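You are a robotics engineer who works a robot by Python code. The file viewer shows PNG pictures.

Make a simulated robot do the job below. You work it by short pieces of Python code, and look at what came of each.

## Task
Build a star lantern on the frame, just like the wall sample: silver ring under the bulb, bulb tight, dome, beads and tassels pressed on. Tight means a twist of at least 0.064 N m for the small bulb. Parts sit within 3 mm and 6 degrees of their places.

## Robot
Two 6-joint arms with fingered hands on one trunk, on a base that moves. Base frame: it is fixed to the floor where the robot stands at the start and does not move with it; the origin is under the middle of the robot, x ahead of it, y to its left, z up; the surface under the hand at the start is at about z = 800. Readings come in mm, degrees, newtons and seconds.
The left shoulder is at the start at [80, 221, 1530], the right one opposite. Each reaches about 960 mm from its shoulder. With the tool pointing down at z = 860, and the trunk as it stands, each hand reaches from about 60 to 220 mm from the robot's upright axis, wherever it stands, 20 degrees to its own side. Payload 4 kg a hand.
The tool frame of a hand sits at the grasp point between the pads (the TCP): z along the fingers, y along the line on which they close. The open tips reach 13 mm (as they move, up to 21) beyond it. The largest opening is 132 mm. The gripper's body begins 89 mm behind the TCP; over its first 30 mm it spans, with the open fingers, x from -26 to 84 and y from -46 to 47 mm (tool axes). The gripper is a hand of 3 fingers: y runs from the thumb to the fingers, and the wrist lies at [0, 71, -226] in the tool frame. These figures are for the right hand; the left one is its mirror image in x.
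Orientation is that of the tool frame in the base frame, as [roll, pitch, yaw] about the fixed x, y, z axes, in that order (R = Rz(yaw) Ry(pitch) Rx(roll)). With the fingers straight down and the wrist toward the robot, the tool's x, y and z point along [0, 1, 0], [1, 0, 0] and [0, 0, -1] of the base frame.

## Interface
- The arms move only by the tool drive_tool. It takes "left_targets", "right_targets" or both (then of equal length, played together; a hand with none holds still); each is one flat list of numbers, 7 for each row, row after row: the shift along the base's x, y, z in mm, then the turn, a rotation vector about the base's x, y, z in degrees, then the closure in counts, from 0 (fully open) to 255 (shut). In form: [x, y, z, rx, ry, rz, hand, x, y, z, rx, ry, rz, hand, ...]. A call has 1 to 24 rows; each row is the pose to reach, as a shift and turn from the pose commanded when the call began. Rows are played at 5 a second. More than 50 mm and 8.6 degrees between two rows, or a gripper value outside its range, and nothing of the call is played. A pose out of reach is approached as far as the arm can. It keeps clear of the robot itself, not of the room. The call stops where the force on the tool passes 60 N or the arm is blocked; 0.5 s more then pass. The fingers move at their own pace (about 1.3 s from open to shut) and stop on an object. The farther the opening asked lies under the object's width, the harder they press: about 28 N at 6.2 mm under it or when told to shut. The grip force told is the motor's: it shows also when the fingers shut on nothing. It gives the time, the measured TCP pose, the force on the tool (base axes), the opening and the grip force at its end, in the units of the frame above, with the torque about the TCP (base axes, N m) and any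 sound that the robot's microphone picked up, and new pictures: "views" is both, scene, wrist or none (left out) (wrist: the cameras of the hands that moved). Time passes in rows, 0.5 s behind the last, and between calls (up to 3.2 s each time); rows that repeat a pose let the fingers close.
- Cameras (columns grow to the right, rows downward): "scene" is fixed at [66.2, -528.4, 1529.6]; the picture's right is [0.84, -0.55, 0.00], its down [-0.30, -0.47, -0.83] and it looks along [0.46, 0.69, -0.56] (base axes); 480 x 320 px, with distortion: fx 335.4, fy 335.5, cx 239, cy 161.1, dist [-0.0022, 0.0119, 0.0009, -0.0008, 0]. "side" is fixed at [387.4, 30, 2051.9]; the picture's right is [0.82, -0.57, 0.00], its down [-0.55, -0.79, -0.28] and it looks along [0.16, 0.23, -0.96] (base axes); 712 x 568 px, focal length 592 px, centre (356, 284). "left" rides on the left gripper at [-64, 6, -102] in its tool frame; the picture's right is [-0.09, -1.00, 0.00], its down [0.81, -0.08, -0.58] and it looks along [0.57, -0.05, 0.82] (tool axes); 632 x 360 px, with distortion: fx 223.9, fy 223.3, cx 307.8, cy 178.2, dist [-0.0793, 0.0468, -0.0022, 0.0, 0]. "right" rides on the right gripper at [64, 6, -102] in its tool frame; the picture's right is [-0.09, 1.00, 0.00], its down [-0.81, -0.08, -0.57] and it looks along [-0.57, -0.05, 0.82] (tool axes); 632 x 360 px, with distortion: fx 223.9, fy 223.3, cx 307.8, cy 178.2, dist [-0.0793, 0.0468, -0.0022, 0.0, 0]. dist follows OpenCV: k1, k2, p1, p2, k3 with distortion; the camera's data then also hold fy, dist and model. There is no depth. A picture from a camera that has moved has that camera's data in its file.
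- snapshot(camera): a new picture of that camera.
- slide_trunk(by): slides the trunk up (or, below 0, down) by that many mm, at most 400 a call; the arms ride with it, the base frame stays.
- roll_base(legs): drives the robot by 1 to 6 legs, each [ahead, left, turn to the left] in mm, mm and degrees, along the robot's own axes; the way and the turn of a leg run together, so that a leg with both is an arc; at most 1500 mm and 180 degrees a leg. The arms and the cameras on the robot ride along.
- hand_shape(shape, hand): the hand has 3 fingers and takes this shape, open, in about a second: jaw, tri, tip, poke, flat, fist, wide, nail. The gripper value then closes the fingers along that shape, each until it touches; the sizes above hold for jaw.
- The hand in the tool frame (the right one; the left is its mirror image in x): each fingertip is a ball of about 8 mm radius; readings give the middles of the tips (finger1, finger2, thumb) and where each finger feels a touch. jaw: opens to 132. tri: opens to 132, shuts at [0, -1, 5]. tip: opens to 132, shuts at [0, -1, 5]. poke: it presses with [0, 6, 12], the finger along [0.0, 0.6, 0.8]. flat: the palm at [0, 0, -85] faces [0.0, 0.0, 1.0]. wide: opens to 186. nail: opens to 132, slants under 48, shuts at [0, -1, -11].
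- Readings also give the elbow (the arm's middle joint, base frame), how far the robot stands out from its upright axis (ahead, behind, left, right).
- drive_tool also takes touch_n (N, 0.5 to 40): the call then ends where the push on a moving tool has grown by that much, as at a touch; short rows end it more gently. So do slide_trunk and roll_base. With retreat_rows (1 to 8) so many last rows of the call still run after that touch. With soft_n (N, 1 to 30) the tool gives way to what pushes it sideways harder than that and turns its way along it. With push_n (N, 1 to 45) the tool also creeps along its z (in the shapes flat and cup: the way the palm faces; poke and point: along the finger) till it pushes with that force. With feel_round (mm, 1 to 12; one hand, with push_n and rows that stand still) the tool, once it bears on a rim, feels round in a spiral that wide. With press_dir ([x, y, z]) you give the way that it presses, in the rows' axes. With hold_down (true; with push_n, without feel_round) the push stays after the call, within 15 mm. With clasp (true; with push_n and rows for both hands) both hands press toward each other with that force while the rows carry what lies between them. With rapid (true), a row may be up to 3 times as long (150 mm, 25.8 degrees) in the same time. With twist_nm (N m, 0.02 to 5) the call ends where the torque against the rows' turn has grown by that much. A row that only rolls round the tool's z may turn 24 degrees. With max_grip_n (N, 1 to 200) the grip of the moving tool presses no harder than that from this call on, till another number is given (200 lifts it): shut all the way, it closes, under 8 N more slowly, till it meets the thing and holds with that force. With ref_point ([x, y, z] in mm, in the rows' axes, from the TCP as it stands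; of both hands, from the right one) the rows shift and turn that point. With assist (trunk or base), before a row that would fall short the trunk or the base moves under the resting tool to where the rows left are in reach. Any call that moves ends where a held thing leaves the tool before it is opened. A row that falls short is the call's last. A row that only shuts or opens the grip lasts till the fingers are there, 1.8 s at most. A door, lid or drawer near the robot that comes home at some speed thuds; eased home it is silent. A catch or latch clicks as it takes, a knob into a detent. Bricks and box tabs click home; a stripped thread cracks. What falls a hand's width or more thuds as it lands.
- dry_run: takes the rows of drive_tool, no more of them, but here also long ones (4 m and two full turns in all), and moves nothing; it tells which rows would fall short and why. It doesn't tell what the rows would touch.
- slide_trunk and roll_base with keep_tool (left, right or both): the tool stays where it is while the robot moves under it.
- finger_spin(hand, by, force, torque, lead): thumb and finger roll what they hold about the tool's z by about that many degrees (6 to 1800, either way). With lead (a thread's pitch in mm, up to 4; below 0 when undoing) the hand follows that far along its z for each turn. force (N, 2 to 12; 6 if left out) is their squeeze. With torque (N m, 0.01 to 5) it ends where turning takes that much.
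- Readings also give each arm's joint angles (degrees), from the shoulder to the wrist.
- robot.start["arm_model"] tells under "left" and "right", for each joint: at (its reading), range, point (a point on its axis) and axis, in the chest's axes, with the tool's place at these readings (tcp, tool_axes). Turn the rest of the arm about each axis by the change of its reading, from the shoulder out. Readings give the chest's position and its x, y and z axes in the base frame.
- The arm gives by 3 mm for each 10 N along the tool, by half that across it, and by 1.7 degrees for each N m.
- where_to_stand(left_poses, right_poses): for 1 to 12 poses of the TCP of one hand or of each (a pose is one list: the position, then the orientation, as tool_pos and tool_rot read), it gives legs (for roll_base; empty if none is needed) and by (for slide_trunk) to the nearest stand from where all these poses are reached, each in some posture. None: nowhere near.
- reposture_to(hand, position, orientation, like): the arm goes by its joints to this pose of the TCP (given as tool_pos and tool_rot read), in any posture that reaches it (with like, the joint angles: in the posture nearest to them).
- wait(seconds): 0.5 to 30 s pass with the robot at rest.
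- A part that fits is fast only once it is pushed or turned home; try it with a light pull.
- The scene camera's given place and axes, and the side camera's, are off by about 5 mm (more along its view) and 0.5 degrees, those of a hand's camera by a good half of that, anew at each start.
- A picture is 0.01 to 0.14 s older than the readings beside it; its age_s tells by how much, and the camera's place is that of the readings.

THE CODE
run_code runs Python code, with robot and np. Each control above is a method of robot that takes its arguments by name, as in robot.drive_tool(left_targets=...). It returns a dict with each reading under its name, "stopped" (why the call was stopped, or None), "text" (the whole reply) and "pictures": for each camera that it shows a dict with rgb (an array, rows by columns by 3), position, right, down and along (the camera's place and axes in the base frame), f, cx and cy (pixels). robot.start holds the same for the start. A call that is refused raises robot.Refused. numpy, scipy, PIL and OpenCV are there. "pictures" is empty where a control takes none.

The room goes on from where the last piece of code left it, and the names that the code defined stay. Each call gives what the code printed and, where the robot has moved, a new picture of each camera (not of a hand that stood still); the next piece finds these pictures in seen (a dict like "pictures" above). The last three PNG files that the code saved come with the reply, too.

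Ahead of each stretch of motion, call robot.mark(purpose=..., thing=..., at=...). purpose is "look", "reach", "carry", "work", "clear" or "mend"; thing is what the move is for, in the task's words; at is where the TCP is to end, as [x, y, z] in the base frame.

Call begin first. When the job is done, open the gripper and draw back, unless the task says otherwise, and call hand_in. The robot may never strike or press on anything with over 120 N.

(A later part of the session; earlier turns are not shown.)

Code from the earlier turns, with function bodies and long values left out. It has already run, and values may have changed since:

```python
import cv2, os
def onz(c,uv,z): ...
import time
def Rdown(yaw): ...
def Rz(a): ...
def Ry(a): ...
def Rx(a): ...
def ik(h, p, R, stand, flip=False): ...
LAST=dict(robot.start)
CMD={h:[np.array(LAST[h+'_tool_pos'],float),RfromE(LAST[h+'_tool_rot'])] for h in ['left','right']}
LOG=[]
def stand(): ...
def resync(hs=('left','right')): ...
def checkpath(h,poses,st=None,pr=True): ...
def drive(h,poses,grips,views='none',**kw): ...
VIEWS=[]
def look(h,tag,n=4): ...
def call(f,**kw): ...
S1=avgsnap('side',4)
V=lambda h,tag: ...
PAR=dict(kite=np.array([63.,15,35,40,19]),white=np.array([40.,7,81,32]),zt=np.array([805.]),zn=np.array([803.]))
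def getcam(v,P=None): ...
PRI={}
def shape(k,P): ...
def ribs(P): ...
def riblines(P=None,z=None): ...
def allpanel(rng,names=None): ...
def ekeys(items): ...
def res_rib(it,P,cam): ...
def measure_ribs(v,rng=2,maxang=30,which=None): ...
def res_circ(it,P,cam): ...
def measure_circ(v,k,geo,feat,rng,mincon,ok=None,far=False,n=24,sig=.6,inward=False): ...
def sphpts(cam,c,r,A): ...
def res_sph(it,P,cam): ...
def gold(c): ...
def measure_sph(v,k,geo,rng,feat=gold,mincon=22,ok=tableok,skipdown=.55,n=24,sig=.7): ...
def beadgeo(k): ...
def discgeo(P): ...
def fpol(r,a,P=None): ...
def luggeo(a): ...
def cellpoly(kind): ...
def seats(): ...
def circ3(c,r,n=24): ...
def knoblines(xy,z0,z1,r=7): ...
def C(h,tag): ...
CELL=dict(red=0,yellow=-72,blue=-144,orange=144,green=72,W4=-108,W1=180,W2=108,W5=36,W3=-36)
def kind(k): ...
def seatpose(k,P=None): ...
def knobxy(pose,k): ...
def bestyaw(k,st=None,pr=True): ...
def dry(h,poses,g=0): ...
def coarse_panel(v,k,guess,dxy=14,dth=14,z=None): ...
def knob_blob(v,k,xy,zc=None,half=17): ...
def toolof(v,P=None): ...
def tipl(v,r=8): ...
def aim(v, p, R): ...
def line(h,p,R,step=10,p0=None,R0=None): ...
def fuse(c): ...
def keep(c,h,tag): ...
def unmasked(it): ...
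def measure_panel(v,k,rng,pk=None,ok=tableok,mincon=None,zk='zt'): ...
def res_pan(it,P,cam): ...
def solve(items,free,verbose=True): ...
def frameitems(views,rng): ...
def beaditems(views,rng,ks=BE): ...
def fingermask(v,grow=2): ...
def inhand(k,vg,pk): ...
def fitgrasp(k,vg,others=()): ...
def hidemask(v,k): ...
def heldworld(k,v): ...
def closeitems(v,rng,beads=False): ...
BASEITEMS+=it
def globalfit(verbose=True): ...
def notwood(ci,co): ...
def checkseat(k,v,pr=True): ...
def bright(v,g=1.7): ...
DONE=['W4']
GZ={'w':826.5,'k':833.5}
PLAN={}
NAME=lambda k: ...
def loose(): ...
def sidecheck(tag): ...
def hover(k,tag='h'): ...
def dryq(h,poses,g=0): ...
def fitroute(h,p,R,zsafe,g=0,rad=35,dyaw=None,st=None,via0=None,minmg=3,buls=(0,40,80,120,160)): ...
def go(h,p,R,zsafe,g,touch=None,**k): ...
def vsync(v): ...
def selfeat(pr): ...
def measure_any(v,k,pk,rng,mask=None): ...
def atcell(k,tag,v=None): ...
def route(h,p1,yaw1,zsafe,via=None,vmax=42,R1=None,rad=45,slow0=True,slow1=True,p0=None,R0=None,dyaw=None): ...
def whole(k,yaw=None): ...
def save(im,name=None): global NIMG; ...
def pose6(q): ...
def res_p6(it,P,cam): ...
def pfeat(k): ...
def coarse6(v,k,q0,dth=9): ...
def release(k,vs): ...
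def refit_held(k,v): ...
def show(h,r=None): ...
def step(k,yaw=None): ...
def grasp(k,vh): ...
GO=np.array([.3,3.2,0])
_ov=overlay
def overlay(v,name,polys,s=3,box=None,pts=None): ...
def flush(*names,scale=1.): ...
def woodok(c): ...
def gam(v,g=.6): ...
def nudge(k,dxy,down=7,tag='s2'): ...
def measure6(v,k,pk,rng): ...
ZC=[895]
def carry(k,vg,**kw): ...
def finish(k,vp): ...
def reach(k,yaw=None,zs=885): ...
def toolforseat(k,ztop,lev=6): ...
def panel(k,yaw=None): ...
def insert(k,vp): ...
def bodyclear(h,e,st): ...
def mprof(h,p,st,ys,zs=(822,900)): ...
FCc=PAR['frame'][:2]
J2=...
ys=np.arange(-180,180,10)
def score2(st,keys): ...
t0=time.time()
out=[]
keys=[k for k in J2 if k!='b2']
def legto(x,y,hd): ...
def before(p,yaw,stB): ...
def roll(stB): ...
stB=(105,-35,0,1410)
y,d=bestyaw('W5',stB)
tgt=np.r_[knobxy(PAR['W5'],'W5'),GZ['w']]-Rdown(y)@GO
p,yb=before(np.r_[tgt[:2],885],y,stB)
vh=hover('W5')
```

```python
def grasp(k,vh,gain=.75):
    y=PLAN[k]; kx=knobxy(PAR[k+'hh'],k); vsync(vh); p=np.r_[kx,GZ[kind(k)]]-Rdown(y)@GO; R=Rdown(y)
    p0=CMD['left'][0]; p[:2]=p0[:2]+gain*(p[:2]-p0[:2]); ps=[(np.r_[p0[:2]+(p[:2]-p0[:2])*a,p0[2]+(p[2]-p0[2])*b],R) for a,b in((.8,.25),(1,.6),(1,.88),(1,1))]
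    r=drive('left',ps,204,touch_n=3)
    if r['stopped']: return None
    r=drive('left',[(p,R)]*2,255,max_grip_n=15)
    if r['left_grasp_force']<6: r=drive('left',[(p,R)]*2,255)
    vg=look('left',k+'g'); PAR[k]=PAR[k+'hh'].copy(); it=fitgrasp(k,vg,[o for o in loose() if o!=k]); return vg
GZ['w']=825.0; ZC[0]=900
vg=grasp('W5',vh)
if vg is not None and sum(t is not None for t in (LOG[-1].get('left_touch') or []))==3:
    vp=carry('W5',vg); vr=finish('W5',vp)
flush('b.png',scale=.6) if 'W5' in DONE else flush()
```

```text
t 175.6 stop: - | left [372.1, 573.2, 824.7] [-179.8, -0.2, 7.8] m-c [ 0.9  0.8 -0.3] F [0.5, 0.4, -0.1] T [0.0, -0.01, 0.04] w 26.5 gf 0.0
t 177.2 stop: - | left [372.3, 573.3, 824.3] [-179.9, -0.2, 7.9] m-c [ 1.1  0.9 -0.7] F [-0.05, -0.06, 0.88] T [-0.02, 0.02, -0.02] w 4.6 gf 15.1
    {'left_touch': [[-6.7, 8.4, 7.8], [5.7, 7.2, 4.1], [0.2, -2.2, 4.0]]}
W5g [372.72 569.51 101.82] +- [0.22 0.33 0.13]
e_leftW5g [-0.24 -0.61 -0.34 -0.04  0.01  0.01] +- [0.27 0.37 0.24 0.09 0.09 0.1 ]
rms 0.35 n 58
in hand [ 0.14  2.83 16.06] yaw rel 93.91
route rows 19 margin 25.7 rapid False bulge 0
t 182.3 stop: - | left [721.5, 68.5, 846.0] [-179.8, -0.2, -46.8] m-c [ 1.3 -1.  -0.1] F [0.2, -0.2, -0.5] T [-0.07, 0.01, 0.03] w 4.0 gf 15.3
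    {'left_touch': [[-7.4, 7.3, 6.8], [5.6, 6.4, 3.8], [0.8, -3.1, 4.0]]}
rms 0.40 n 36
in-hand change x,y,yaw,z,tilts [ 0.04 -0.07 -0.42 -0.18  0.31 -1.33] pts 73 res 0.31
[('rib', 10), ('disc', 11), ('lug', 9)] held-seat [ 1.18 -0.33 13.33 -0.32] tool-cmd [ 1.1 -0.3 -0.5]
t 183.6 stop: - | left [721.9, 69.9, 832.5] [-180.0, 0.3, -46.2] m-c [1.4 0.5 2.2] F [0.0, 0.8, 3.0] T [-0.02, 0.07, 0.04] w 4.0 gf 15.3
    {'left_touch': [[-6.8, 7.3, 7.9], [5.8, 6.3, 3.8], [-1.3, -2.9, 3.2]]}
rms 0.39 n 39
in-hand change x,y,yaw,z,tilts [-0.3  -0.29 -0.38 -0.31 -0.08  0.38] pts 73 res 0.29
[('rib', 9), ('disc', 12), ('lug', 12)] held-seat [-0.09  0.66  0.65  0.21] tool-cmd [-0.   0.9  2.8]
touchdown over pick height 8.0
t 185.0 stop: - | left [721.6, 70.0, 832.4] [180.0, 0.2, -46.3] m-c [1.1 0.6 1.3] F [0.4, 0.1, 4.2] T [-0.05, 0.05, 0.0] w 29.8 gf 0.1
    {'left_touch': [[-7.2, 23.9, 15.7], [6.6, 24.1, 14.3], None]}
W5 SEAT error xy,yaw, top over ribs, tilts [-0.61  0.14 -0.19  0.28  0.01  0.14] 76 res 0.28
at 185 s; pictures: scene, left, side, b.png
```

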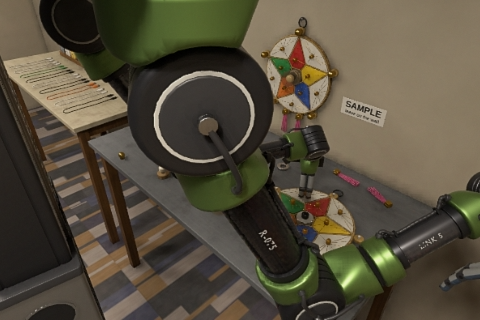

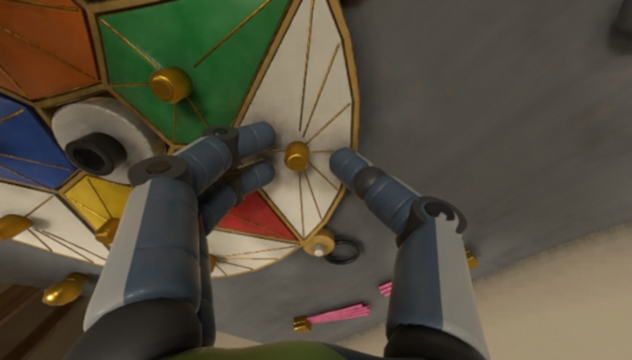

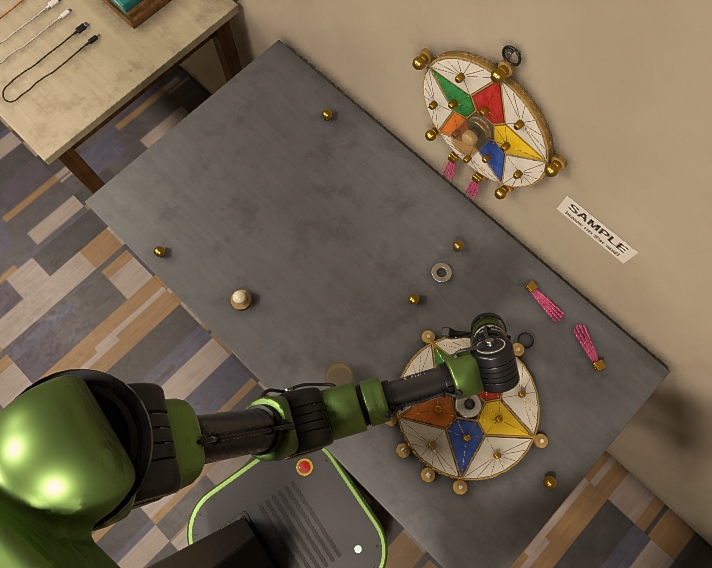

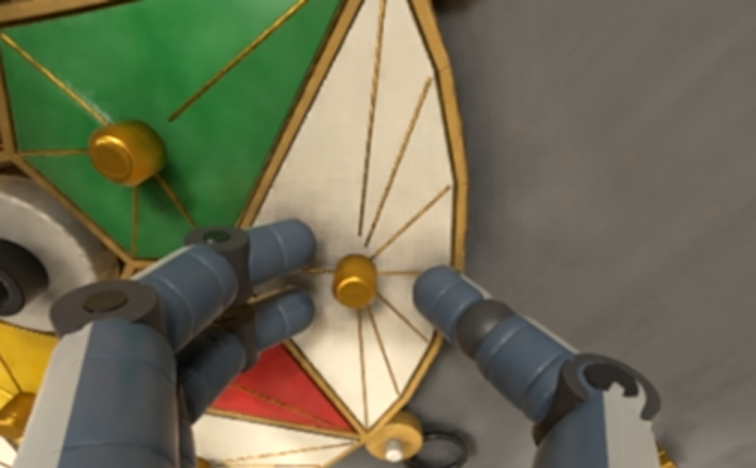

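```python
NEW=[v for v in VIEWS if v['h']=='left' and v['tag'] in [k+'p' for k in CELL if k!='W4']+['W4s','yellowr','W1r','greenr','W2r']]
extra=[]
for v in NEW: extra+=closeitems(v,2)
BASEITEMS+=extra; t0=time.time(); globalfit(); print(time.time()-t0)
for v in VIEWS:
    if v['h']=='left' and v not in [] and v['tag'][-1] in 'sr' and v['tag'][:-1] in CELL: solve(closeitems(v,2),['e_left'+v['tag']],False)
PAR['ring']=np.array([772,245.7,807.,22,10.5]); PAR['sock']=np.array([834.,10.5,7.5])
def ringo(P): return P['ring'][:3],P['ring'][3]
def ringi(P): return P['ring'][:3],P['ring'][4]
def socko(P): return np.r_[P['frame'][:2],P['sock'][0]],P['sock'][1]
def socki(P): return np.r_[P['frame'][:2],P['sock'][0]],P['sock'][2]
def tile(v,X,polys,half=32,size=380,g=.75):
    cam=getcam(v); u=cam.proj(X)[0]; hh=int(max(8,half*cam.K[0,0]/np.linalg.norm(np.array(X)-cam.p))); H,W=v['rgb'].shape[:2]
    x0=int(np.clip(u[0]-hh,0,W-2*hh)); y0=int(np.clip(u[1]-hh,0,H-2*hh)); s=max(1,int(np.ceil(size/(2*hh))))
    im=cv2.resize(_ov(gam(v,g),None,polys,s,(x0,y0,x0+2*hh,y0+2*hh)),(size,size),interpolation=cv2.INTER_AREA); cv2.putText(im,v['tag'],(3,14),0,.5,(255,255,255),1); return im
L_=lambda t:V('left',t)
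r1=[tile(L_(t),PAR['ring'][:3],[circ3(*ringo(PAR)),circ3(*ringi(PAR))],42) for t in('slid','W4h2','W4g2','redh')]
r2=[tile(L_(t),socko(PAR)[0],[circ3(*socko(PAR)),circ3(*socki(PAR)),circ3(*discgeo(PAR))],42) for t in('yellowp','W3p','greenp','W2p')]
save(np.vstack([np.hstack(r1),np.hstack(r2)]),'a.png')
```

```text
kite [68.02 16.72 37.   40.22 19.61] +- [1.75 1.74 0.12 1.74 0.25]
white [42.18  5.29 81.08 30.3 ] +- [1.73 1.73 0.2  1.73]
zt [809.21] +- [1.73]
al [0.17 0.34] +- [0.05 0.05]
frame [641.5  -15.55  11.08] +- [0.35 0.34 0.06]
fgeo [145.98  67.92  36.21] +- [0.15 0.13 0.12]
zr [816.13] +- [1.71]
disc [821.96  25.83] +- [1.72 0.06]
lug [161.83 811.36  13.8 ] +- [0.19 1.72 0.07]
bead [816.23  10.91] +- [1.73 0.08]
cam_left [ 1.86  2.2  -0.15 -0.09 -0.04  0.27] +- [0.34 1.02 1.4  0.04 0.04 0.05]
cam_right [ 1.15  0.1   1.69 -0.04 -0.2   0.02] +- [0.98 1.41 1.52 0.16 0.1  0.1 ]
cam_side [ 3.67 -0.39 -1.99 -0.09 -0.08  0.  ] +- [2.05 1.89 1.81 0.08 0.09 0.05]
cam_scene [ 0.64 -0.27 -0.69  0.34 -0.13  0.03] +- [1.48 1.83 1.45 0.06 0.07 0.05]
rms 0.30 n 5141
k radius 71.87595344789375 inset 2.5186877252730286 gaps [2.51 2.63 2.4  2.63 2.51] cell centroid [72.65990435  0.        ]
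w radius 113.03435896742951 inset 2.5512338081586394 gaps [2.55 2.53 2.55 2.57 2.57 2.55 2.53 2.55] cell centroid [113.12029552   0.        ]
7.319099426269531
at 185 s; pictures: a.png
```

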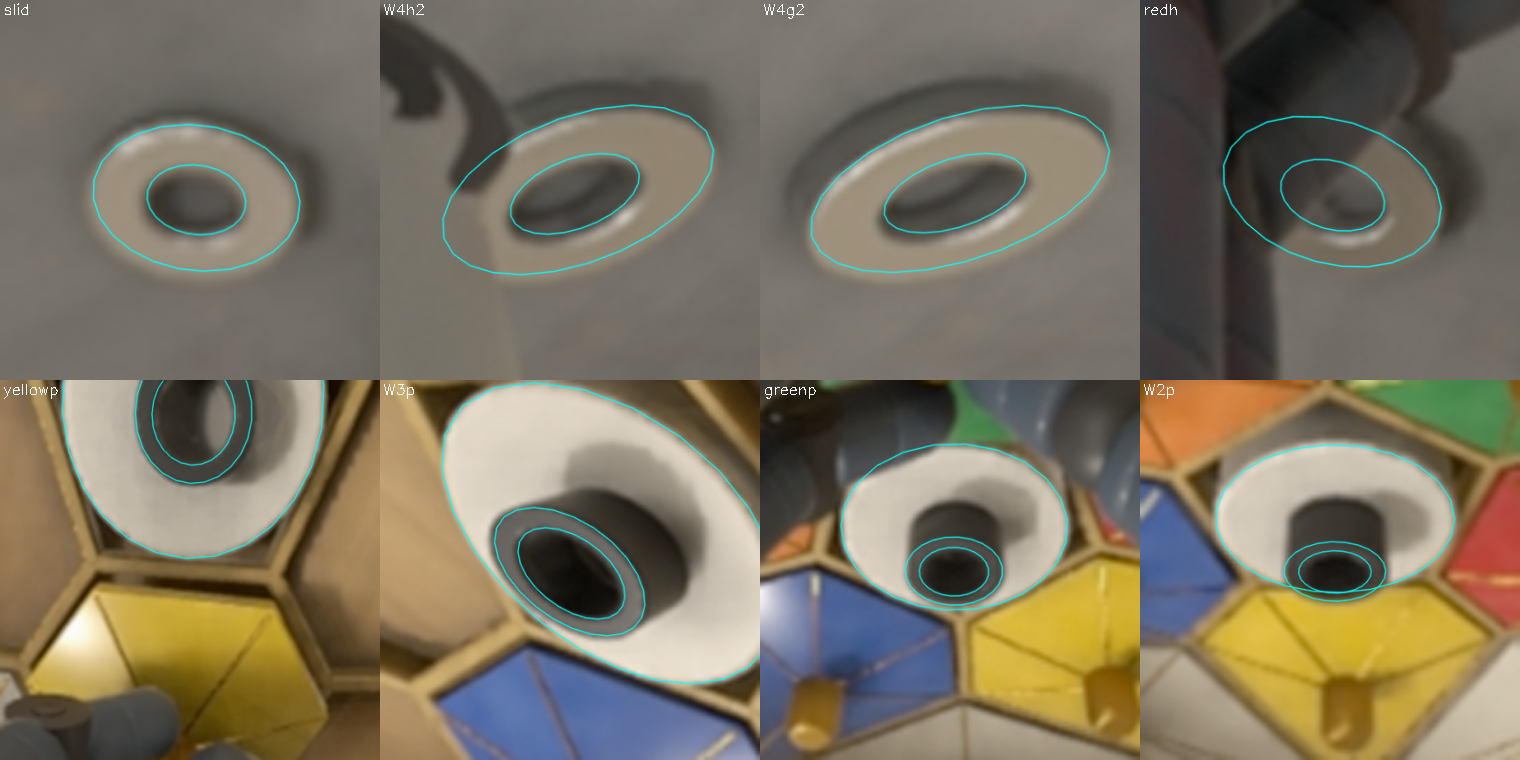

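```python
warm=lambda c:2.5*(c[...,0]-c[...,2])+.5*c[...,0]
for rng in (3,2):
    it=[]
    for v in [S1]+[L_(t) for t in('ready','rolled','slid','W4h2','W4g2','W3h','W3g')]:
        it+=[unmasked(measure_circ(v,'ro',ringo,warm,rng,20,far=25)),unmasked(measure_circ(v,'ri',ringi,warm,rng,20,far=25,inward=True))]
    for t in('yellowp','W3p','greenp','W2p','bluep','redp','oranges','W4h2'):
        it+=[unmasked(measure_circ(L_(t),'so',socko,lambda c:-c[...,2],rng,50,far=0))]
    solve(it,['ring','sock'],rng==2)
PAR['bulb']=np.array([376.6,444.3,833.,12.5]); PAR['dome']=np.array([454.7,178.6,853.4,29.]); PAR['pin']=np.array([822.,3.])
def bulbgeo(P): return P['bulb'][:3],P['bulb'][3]
def domegeo(P): return P['dome'][:3],P['dome'][3]
def revolve(xy,prof): return [circ3([xy[0],xy[1],z],r) for z,r in prof]
r1=[tile(L_(t),[376.6,444.3,822],revolve(PAR['bulb'],[(813,22),(833,12.5),(845,2)]),50) for t in('W5h','W5g','W3h','ready')]
r2=[tile(L_(t),[454.7,178.6,828],revolve(PAR['dome'],[(801.5,29),(853.4,29)]),70) for t in('W4h','orangeh','ready')]+[tile(L_('W4g2'),[*PAR['b3'],814],revolve(PAR['b3'],[(801.5,8),(807,8),(816.2,11)]),42)]
r3=[tile(L_('blueg'),[*PAR['b2'],814],revolve(PAR['b2'],[(801.5,8),(807,8),(816.2,11)]),30)]+[tile(L_(t),[*fpol(161.8,a),816],revolve(fpol(161.8,a),[(811.4,3.5),(820,3.5)]),24) for t,a in(('W2r',72),('greenr',0),('W4p',-168))]
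save(np.vstack([np.hstack(r1),np.hstack(r2),np.hstack(r3)]),'a.png')
```

```text
ring [772.53 244.67 807.83  22.1   10.74] +- [0.2  0.12 0.15 0.12 0.13]
sock [834.26  10.98   7.5 ] +- [0.14 0.05 0.  ]
rms 0.49 n 294
at 185 s; pictures: a.png
```

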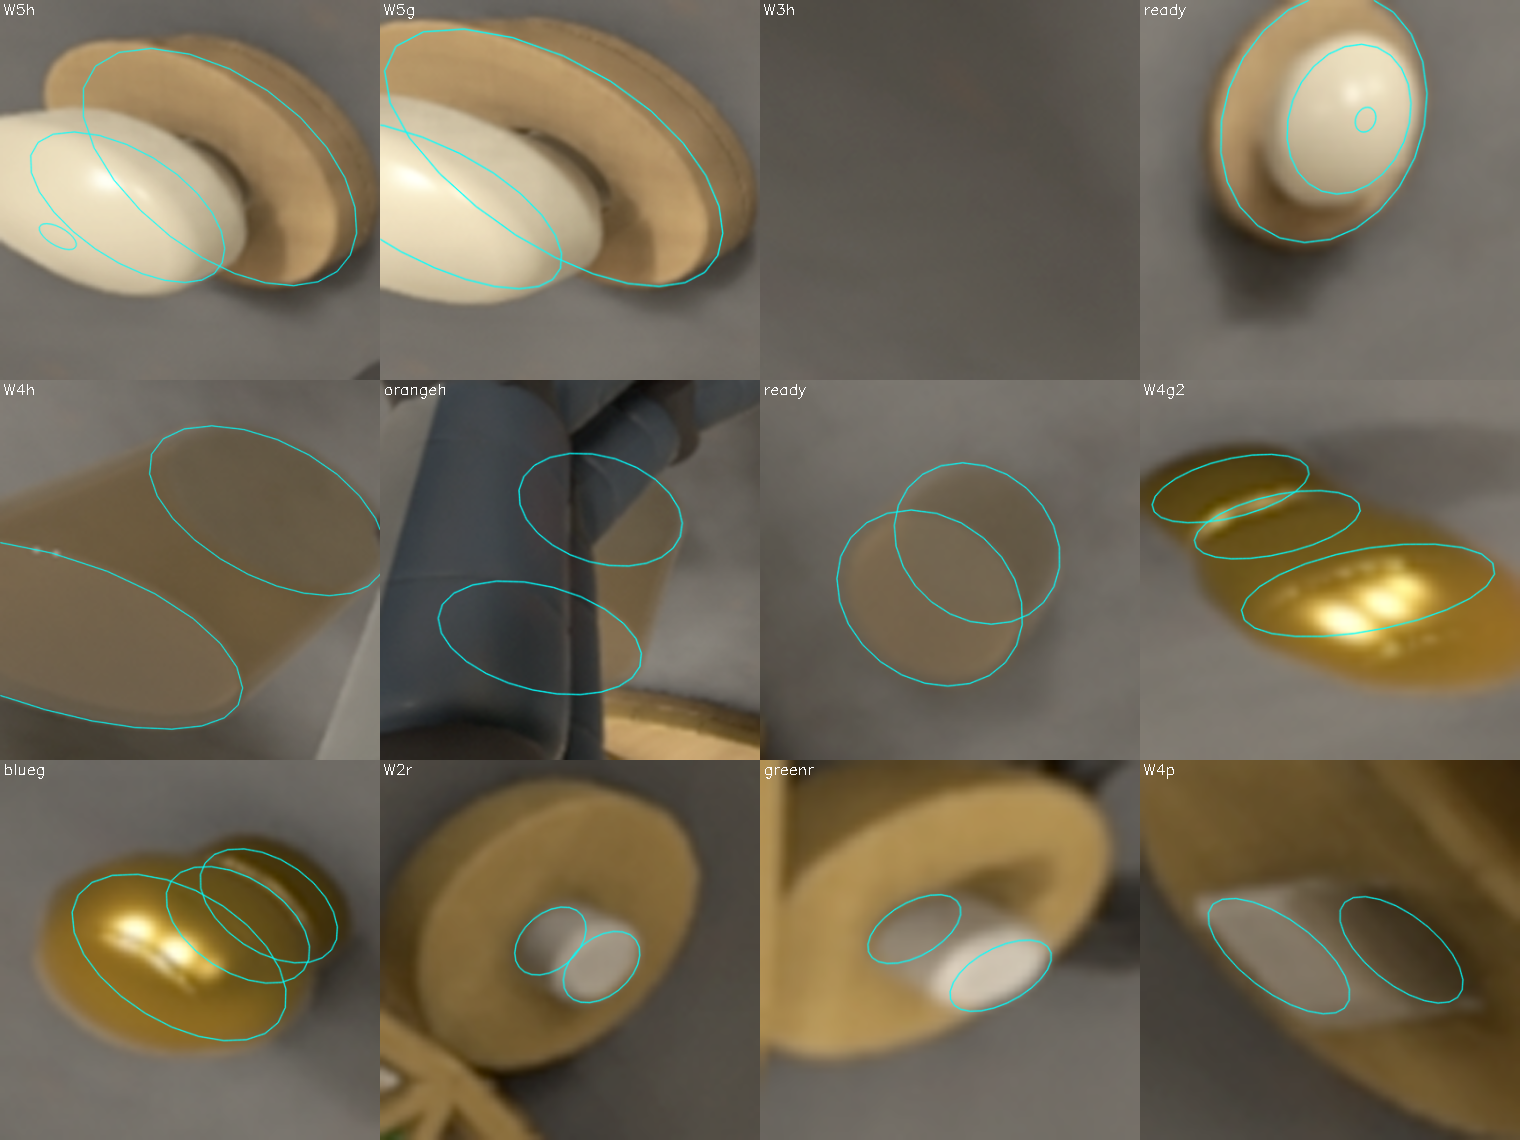

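```python
TAB=801.3; YR=-38; GR=np.array([0,1.5,0])
tgt=np.r_[PAR['ring'][:2],TAB+14]-Rdown(YR)@GR
robot.mark(purpose='reach',thing='silver ring',at=[float(x) for x in tgt])
r=go('left',tgt+[0,0,24],Rdown(YR),872,[204,204,190,170,145],buls=(0,),rad=25); print(r['left_fingertips'])
def fingermask_generic(v,grow=1):
    # by colour: everything bluish, plus the known outline blended between openings
    cam=getcam(v); tp,tR=toolof(v); H,W=v['rgb'].shape[:2]; m=np.zeros((H,W),np.uint8)
    for t in v['tips']:
        t=np.array(t); s=np.sign(t[1]); o=abs(t[1]); dy=np.interp(o,[9,22,40,75],[19,17,13,4]); kn=np.array([t[0],s*np.interp(o,[9,22,40,75],[40,49,58,72]),np.interp(o,[9,22,40,75],[-27,-31,-36,-42])])
        chain=[(t,8.6),(t+[0,s*dy,-np.sqrt(21**2-dy**2)],11.),(kn,13.5),(np.array([t[0],s*28,-85]),13.)]
        for (a,ra),(b,rb) in zip(chain[:-1],chain[1:]):
            for f in np.linspace(0,1,8):
                c=tp+tR@(a+(b-a)*f); rr=ra+(rb-ra)*f
                if (c-cam.p)@cam.R[2]<rr+3: continue
                u=cam.proj(sphpts(cam,c,rr,np.linspace(0,2*np.pi,16))[0])
                if np.abs(u).max()<3000: cv2.fillConvexPoly(m,cv2.convexHull(np.round(u).astype(np.int32)),1)
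    m[338:]=1; return cv2.dilate(m,np.ones((2*grow+1,2*grow+1),np.uint8))
def lookg(h,tag): v=look(h,tag); v['mask']=fingermask_generic(v); return v
def drawmask(im,v,s,box):
    mk=cv2.resize(v['mask'][box[1]:box[3],box[0]:box[2]],None,fx=s,fy=s,interpolation=0); cs,_=cv2.findContours(mk,0,2); cv2.drawContours(im,cs,-1,(255,255,0),1); return im
v=lookg('left','ringh'); PRI['ring']=(PAR['ring'].copy(),np.array([.7,.7,.3,1,1.5]))
for rng in (4,2):
    it=[unmasked(measure_circ(v,'ro',ringo,warm,rng,15,far=25,n=40)),unmasked(measure_circ(v,'ri',ringi,warm,rng,15,far=25,inward=True,n=30))]+beaditems([v],2,['b3','b4'])+closeitems(v,2)
    solve(it,['ring','e_leftringh'],rng==2)
tp,tR=toolof(v); print('ring in tool',tR.T@(PAR['ring'][:3]-tp))
box=(190,60,430,220); save(drawmask(_ov(gam(v,.8),None,[circ3(*ringo(PAR)),circ3(*ringi(PAR))],6,box),v,6,box),'a.png')
```

```text
route rows 8 margin 35.3 rapid False bulge 0
t 187.2 stop: - | left [775.3, 245.3, 837.4] [179.9, -0.3, -38.3] m-c [ 1.8 -0.5 -1.9] F [-0.9, -0.6, 0.1] T [0.0, 0.0, -0.03] w 56.5 gf 0.0
[[-11.3, 35.8, 4.9], [12.1, 35.8, 5.2], [0.2, -37.4, 4.1]]
ring [772.55 245.35 807.8   22.24  11.27] +- [0.42 0.26 0.3  0.13 0.1 ]
e_leftringh [-0.    1.4  -0.21  0.06  0.02  0.07] +- [0.52 0.34 0.61 0.1  0.09 0.1 ]
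rms 0.37 n 83
ring in tool [-1.33692719  2.97074011 30.04045727]
at 187 s; pictures: scene, left, side, a.png
```

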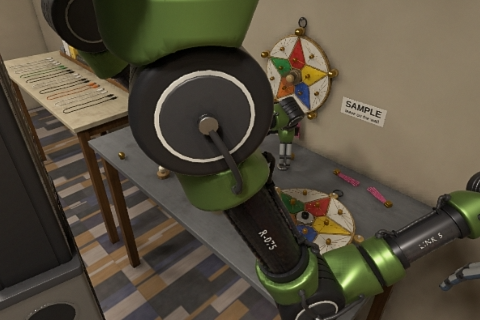

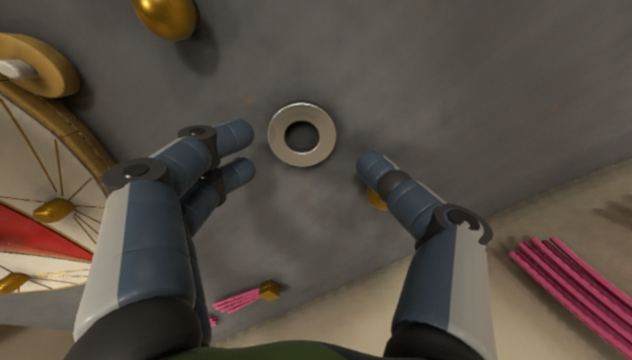

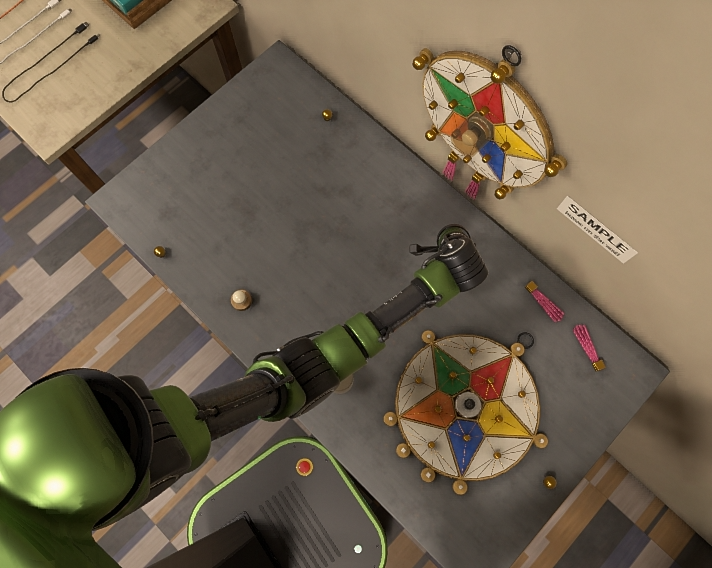

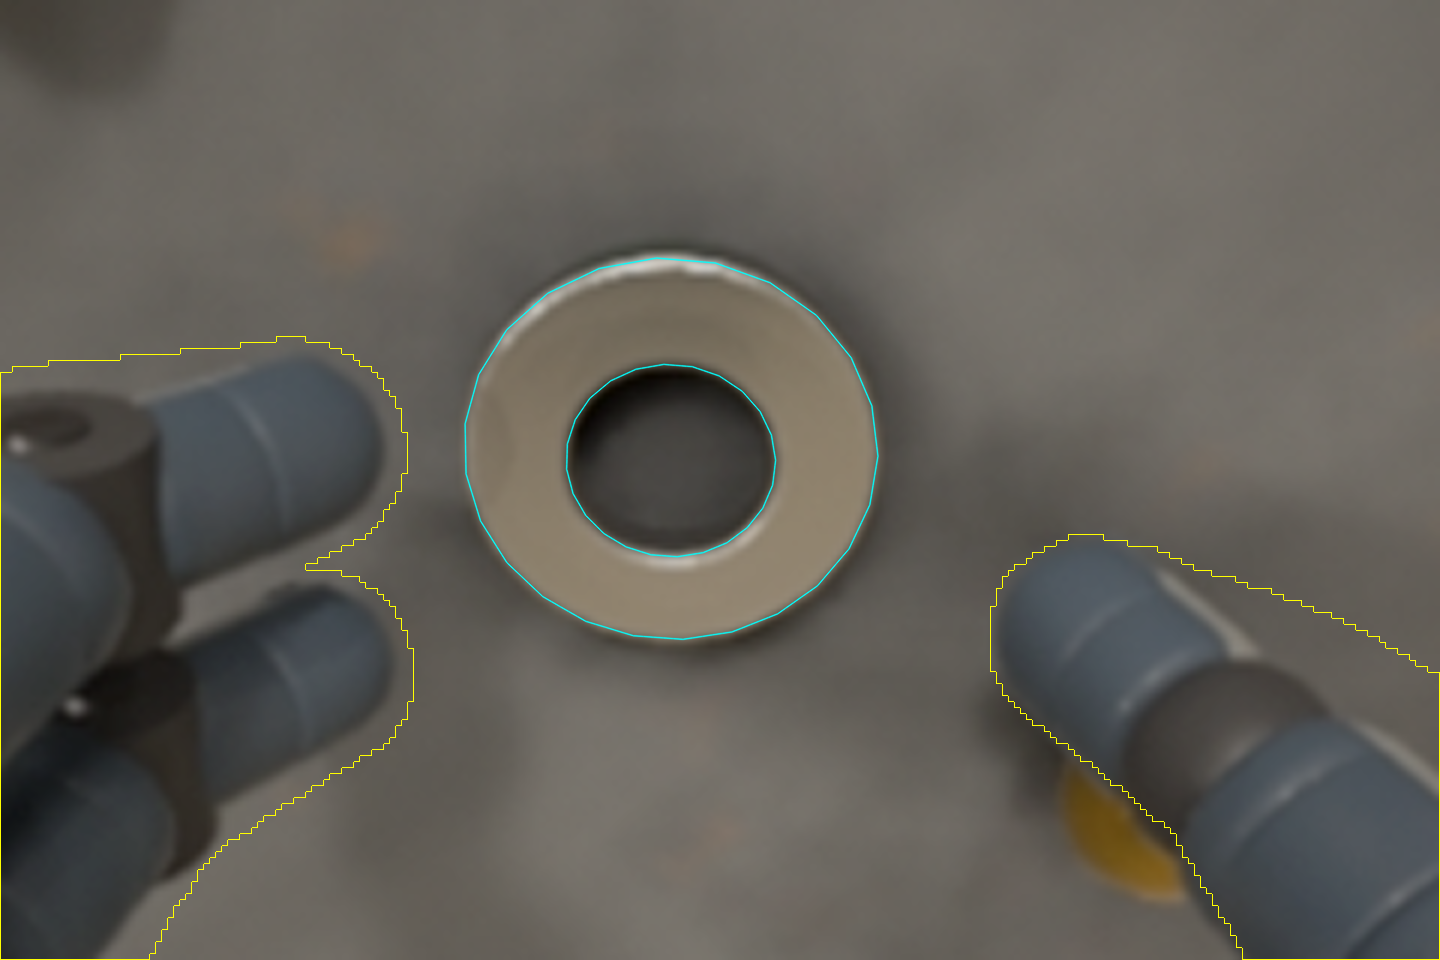

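```python
def descend(h,v,p,R,g,gain=.75,touch=3,extra=0,**kw):
    vsync(v); p=np.array(p,float); p0=CMD[h][0]; p[:2]=p0[:2]+gain*(p[:2]-p0[:2])
    ps=[(np.r_[p0[:2]+(p[:2]-p0[:2])*a,p0[2]+(p[2]-p0[2])*b],R) for a,b in((.8,.25),(1,.6),(1,.88),(1,1))]+[(p-[0,0,z],R) for z in np.arange(1.2,extra+.1,1.2)]
    return drive(h,ps,g,touch_n=touch,**kw)
r=descend('left',v,np.r_[PAR['ring'][:2],TAB+14.8]-Rdown(YR)@GR,Rdown(YR),145,touch=1.8,extra=2.4)
v=lookg('left','ringd')
PAR['ringd']=PAR['ring'].copy()
for rng in (4,2):
    it=[unmasked(measure_circ(v,'ro',ringo,warm,rng,15,far=25,n=40)),unmasked(measure_circ(v,'ri',ringi,warm,rng,15,far=25,inward=True,n=30))]
    solve(it,['e_leftringd'],rng==2)
tp,tR=toolof(v); print(tp,'ring in tool',tR.T@(PAR['ring'][:3]-tp))
if abs((tR.T@(PAR['ring'][:3]-tp))[0])<2.5 and tp[2]<816.5:
    r=drive('left',[tuple(CMD['left'])]*2,255,max_grip_n=10); print(r['left_fingertips'])
vg=lookg('left','ringg'); save(_ov(gam(vg,.8),None,[circ3(*ringo(PAR)),circ3(*ringi(PAR))],4,box),'a.png')
```

```text
t 189.0 stop: - | left [773.2, 245.3, 815.1] [179.8, -0.2, -37.9] m-c [-0.7 -1.3  1.4] F [-0.1, -0.1, 0.9] T [0.04, 0.04, -0.02] w 56.5 gf 0.0
e_leftringd [-0.41  0.89 -0.5   0.04  0.03  0.01] +- [0.22 0.22 0.3  0.1  0.1  0.1 ]
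rms 0.27 n 67
[772.72016388 246.64688589 814.94709478] ring in tool [0.64107551 1.10849639 7.15226319]
t 190.7 stop: - | left [772.9, 245.0, 815.5] [179.9, -0.2, -37.9] m-c [-1.  -1.6  1.8] F [0.01, 0.06, 0.15] T [0.02, -0.03, 0.0] w 36.5 gf 10.2
    {'left_touch': [[-10.7, 20.0, 6.8], [10.2, 20.4, 6.8], [1.1, -20.3, 7.4]]}
[[-12.1, 25.4, 5.4], [11.6, 26.3, 4.5], [0.4, -25.9, 3.3]]
at 191 s; pictures: scene, left, side, a.png
```

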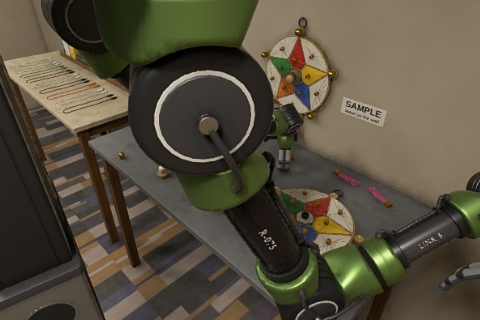

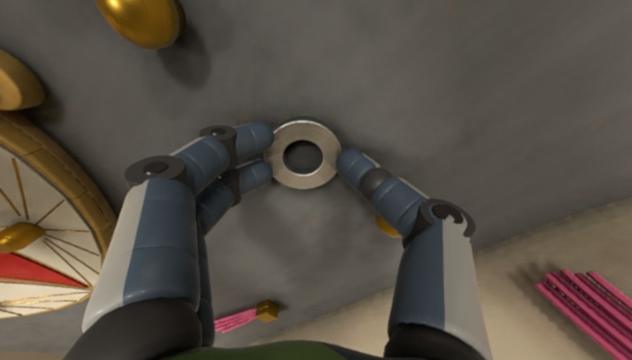

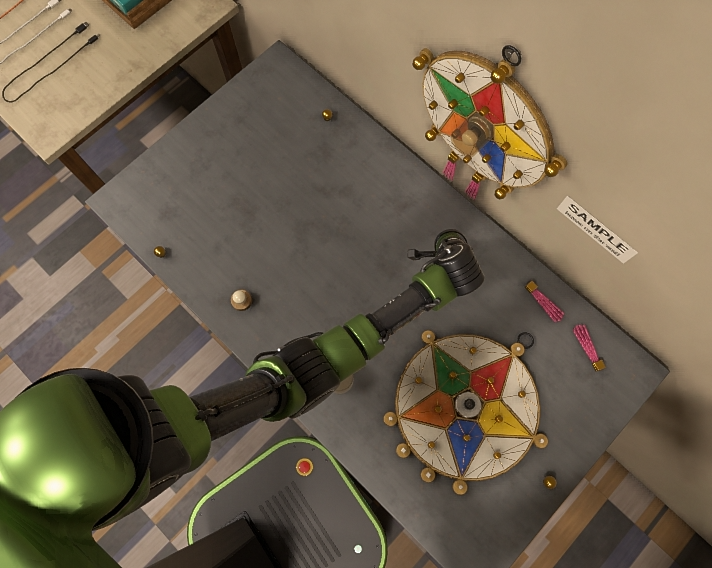

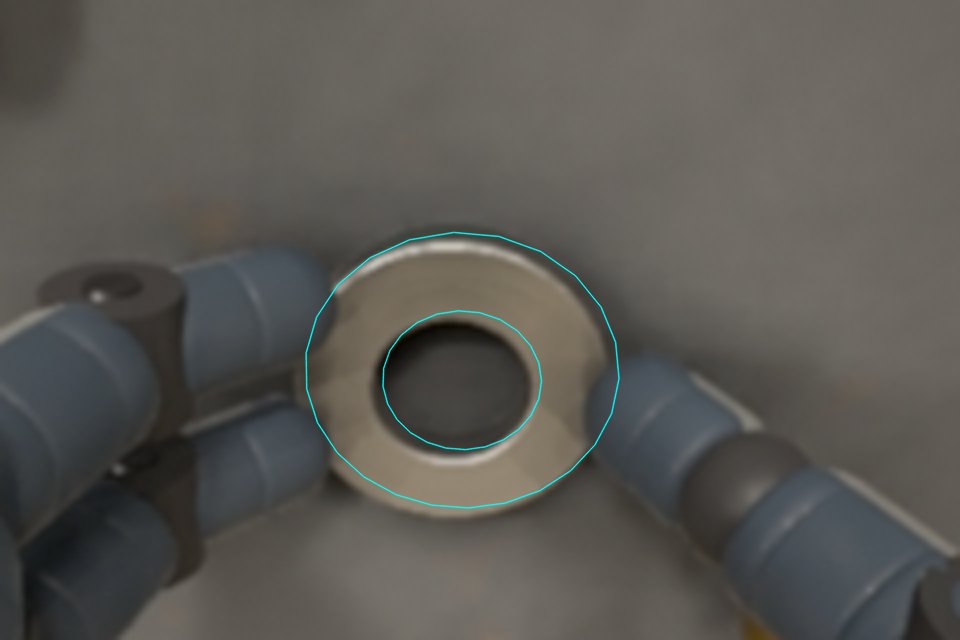

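```python
def fitring(v,guess,sig=(2,2,.5)):
    PAR['hring']=np.array(guess,float); PRI['hring']=(np.array(guess,float),np.array(sig))
    go_=lambda P:(P['hring'],P['ring'][3]); gi=lambda P:(P['hring'],P['ring'][4])
    for rng in (5,3,1.5):
        it=[unmasked(measure_circ(v,'ro',go_,warm,rng,15,far=25,n=40)),unmasked(measure_circ(v,'ri',gi,warm,rng,15,far=25,inward=True,n=30))]; solve(it,['hring'],False)
    tp,tR=toolof(v); o=tR.T@(PAR['hring']-tp); print('ring in tool',np.round(o,2),[len(i['uv']) for i in it if i]); return o,it
oR,_=fitring(vg,PAR['ring'][:3]); vsync(vg)
YC=-43; FCc=PAR['frame'][:2].copy()
tgt=np.r_[FCc,844.5]-Rdown(YC)@oR
robot.mark(purpose='carry',thing='silver ring',at=[float(tgt[0]),float(tgt[1]),836.])
r=go('left',tgt,Rdown(YC),878,255,buls=(0,),rad=22)
v=lookg('left','ringp')
tp,tR=toolof(v); hc=tp+tR@oR
fm=v['mask'].copy(); m2=np.zeros_like(fm); cv2.fillConvexPoly(m2,cv2.convexHull(np.round(np.r_[getcam(v).proj(circ3(hc,25)),getcam(v).proj(circ3(hc-[0,0,7],25))]).astype(np.int32)),1); v['mask']=fm|m2
for rng in (4,2.5,2): it=closeitems(v,rng); solve(it,['e_leftringp'],rng==2)
print([(i['k'],len(i['uv'])) for i in it]); v['mask']=fm
tp,tR=toolof(v); hc=tp+tR@oR; print('ring - socket',hc-socko(PAR)[0])
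save(_ov(gam(v,.8),None,[circ3(hc,PAR['ring'][3]),circ3(hc,PAR['ring'][4]),circ3(*socko(PAR)),circ3(*socki(PAR))]+riblines(),4,(110,10,510,260),pts=np.concatenate([i['uv'] for i in it])),'a.png')
```

```text
ring in tool [1.   1.58 7.52] [27, 21]
route rows 11 margin 23.4 rapid False bulge 0
t 193.5 stop: - | left [643.0, -13.1, 850.1] [-179.9, 0.0, -42.7] m-c [ 1.2  0.6 -1.9] F [-0.1, -0.4, 0.1] T [0.01, 0.01, -0.01] w 30.2 gf 10.0
    {'left_touch': [[-9.2, 15.5, 7.0], [9.3, 16.2, 6.2], [1.9, -23.1, 13.0]]}
e_leftringp [-0.13 -0.31  0.35 -0.03  0.02 -0.01] +- [0.36 0.39 0.4  0.09 0.09 0.08]
rms 0.29 n 44
[('rib', 14), ('lug', 13), ('lug', 11)]
ring - socket [0.07135173 0.6999791  9.39285892]
at 193 s; pictures: scene, left, side, a.png
```

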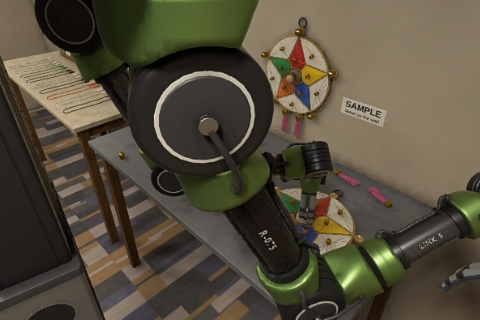

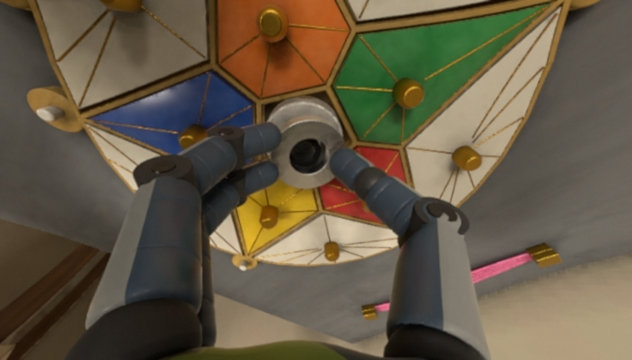

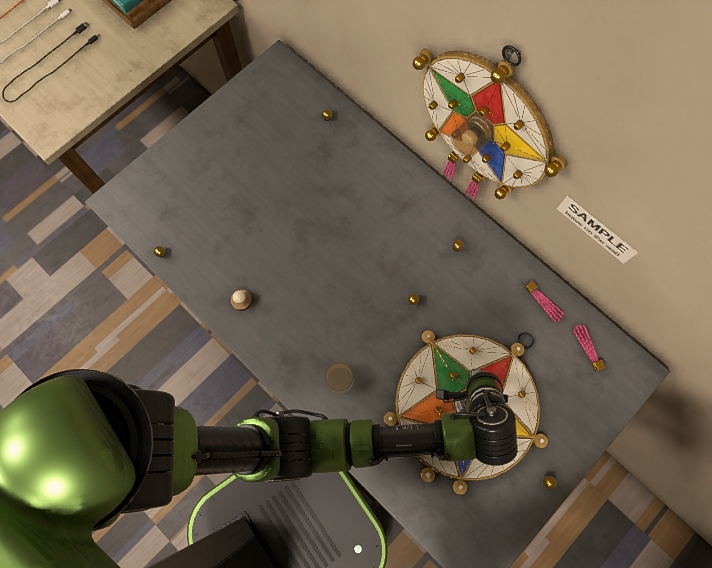

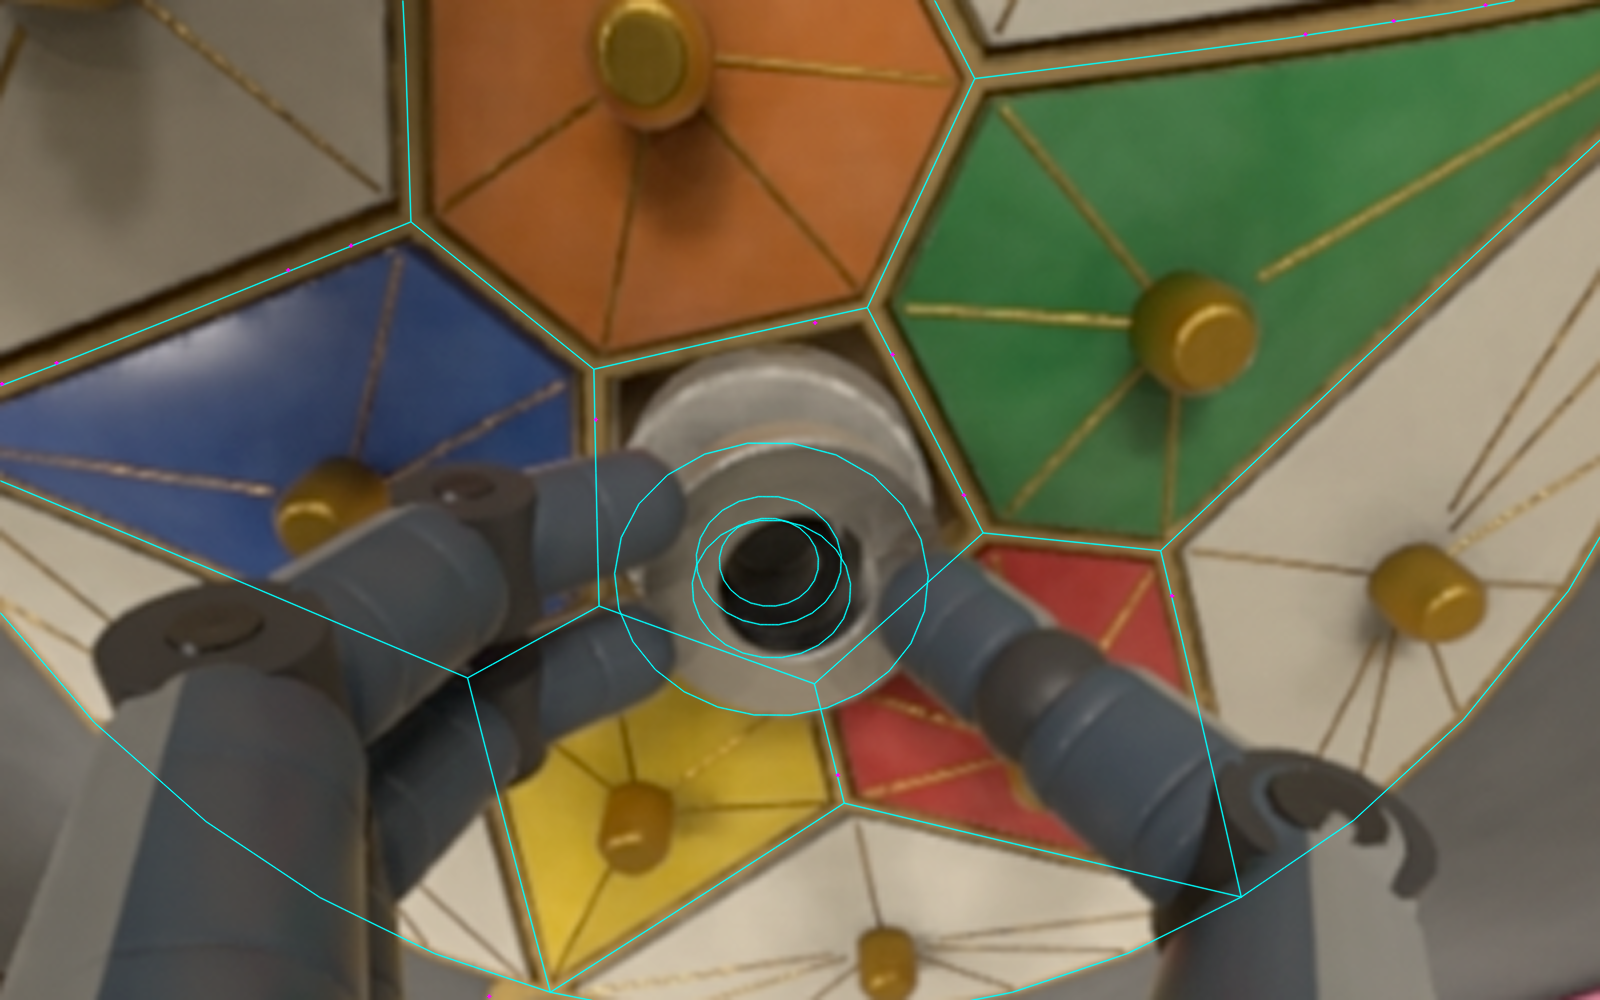

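```python
tp,tR=toolof(v); cam=getcam(v)
def ringpts(q,r,A,dz=0):
    R=tR@Rx(q[3])@Ry(q[4]); return tp+tR@q[:3]+np.c_[r*np.cos(A),r*np.sin(A),np.full(len(A),dz)]@R.T
q=np.array([.6,-2.6,9.7,-9.3,0]); A=np.linspace(0,2*np.pi,49)
print(Rx(q[3])@[0,0,1],'socket in tool',tR.T@(socko(PAR)[0]-tp))
b2=(255,95,365,205)
a=_ov(gam(v,.6),None,[],8,b2); b=_ov(gam(v,.6),None,[ringpts(q,22.3,A),ringpts(q,11.3,A),ringpts(q,11.3,A,6.5)],8,b2)
save(np.hstack([a,b]),'a.png')
```

```text
[0.         0.16160382 0.98685572] socket in tool [ 1.42331103  2.14925342 16.91321924]
at 193 s; pictures: a.png
```

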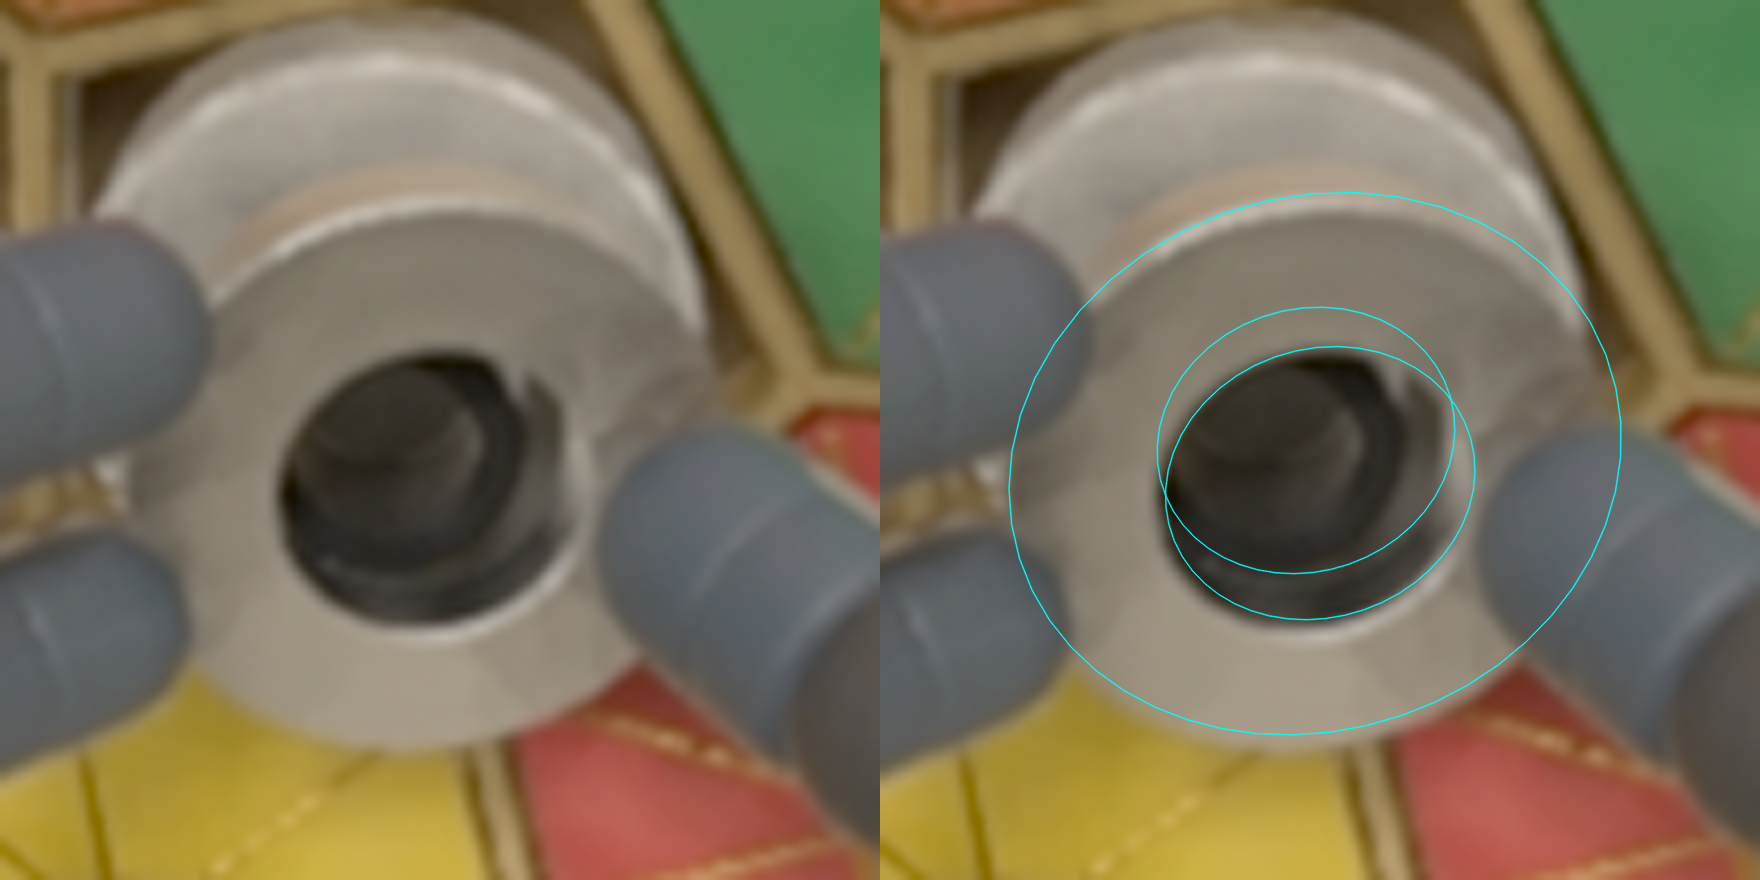

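```python
vsync(v); ob=np.array([1.4,-1.15,16.1]); Rn=tR@Rx(8.); S_=socko(PAR)[0]
c0=tp+tR@ob; c1=np.r_[c0[:2]+.92*(S_[:2]-c0[:2]),S_[2]+.8]
Rh=tR@Rx(4.5)
ps=[((c0+c1)/2+[0,0,.5]-Rh@ob,Rh),(c1-Rn@ob,Rn),(c1-Rn@ob-[0,0,.8],Rn)]+[(c1-Rn@ob-[0,0,z],Rn) for z in(3,6,9,12)]
checkpath('left',ps)
r=drive('left',ps,255,touch_n=3); print(r['left_fingertips'])
v=lookg('left','rings')
for rng in (4,2.5,2): it=closeitems(v,rng); solve(it,['e_leftrings'],rng==2)
tp,tR=toolof(v); print('ring bottom',tp+tR@ob-S_)
b2=(245,85,375,215); save(np.hstack([_ov(gam(v,.6),None,[],6,b2),_ov(gam(v,.6),None,[circ3(*socko(PAR)),circ3(*socki(PAR)),circ3([*FCc,828.4],22.3)],6,b2)]),'a.png')
```

```text
margins [25, 25, 25, 26, 26, 26, 27]
t 195.8 stop: stopped in row 7 (left hand): the force on the tool changed by as much | left [639.7, -18.5, 839.8] [-172.0, 0.3, -42.9] m-c [0. 0. 0.] F [-0.6, 0.3, 0.4] T [0.01, 0.04, 0.0] w 29.5 gf 9.9
    {'left_touch': [[-8.4, 16.4, 6.5], [9.9, 16.5, 5.6], [2.0, -23.7, 14.2]]}
[[-12.6, 19.9, 5.3], [11.9, 21.8, 5.1], [-0.1, -22.5, 2.9]]
e_leftrings [-0.37  0.01 -0.59  0.02  0.03  0.03] +- [0.35 0.28 0.52 0.09 0.09 0.09]
rms 0.56 n 34
ring bottom [  0.97250549  -1.02805073 -10.88854282]
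at 196 s; pictures: scene, left, side, a.png
```

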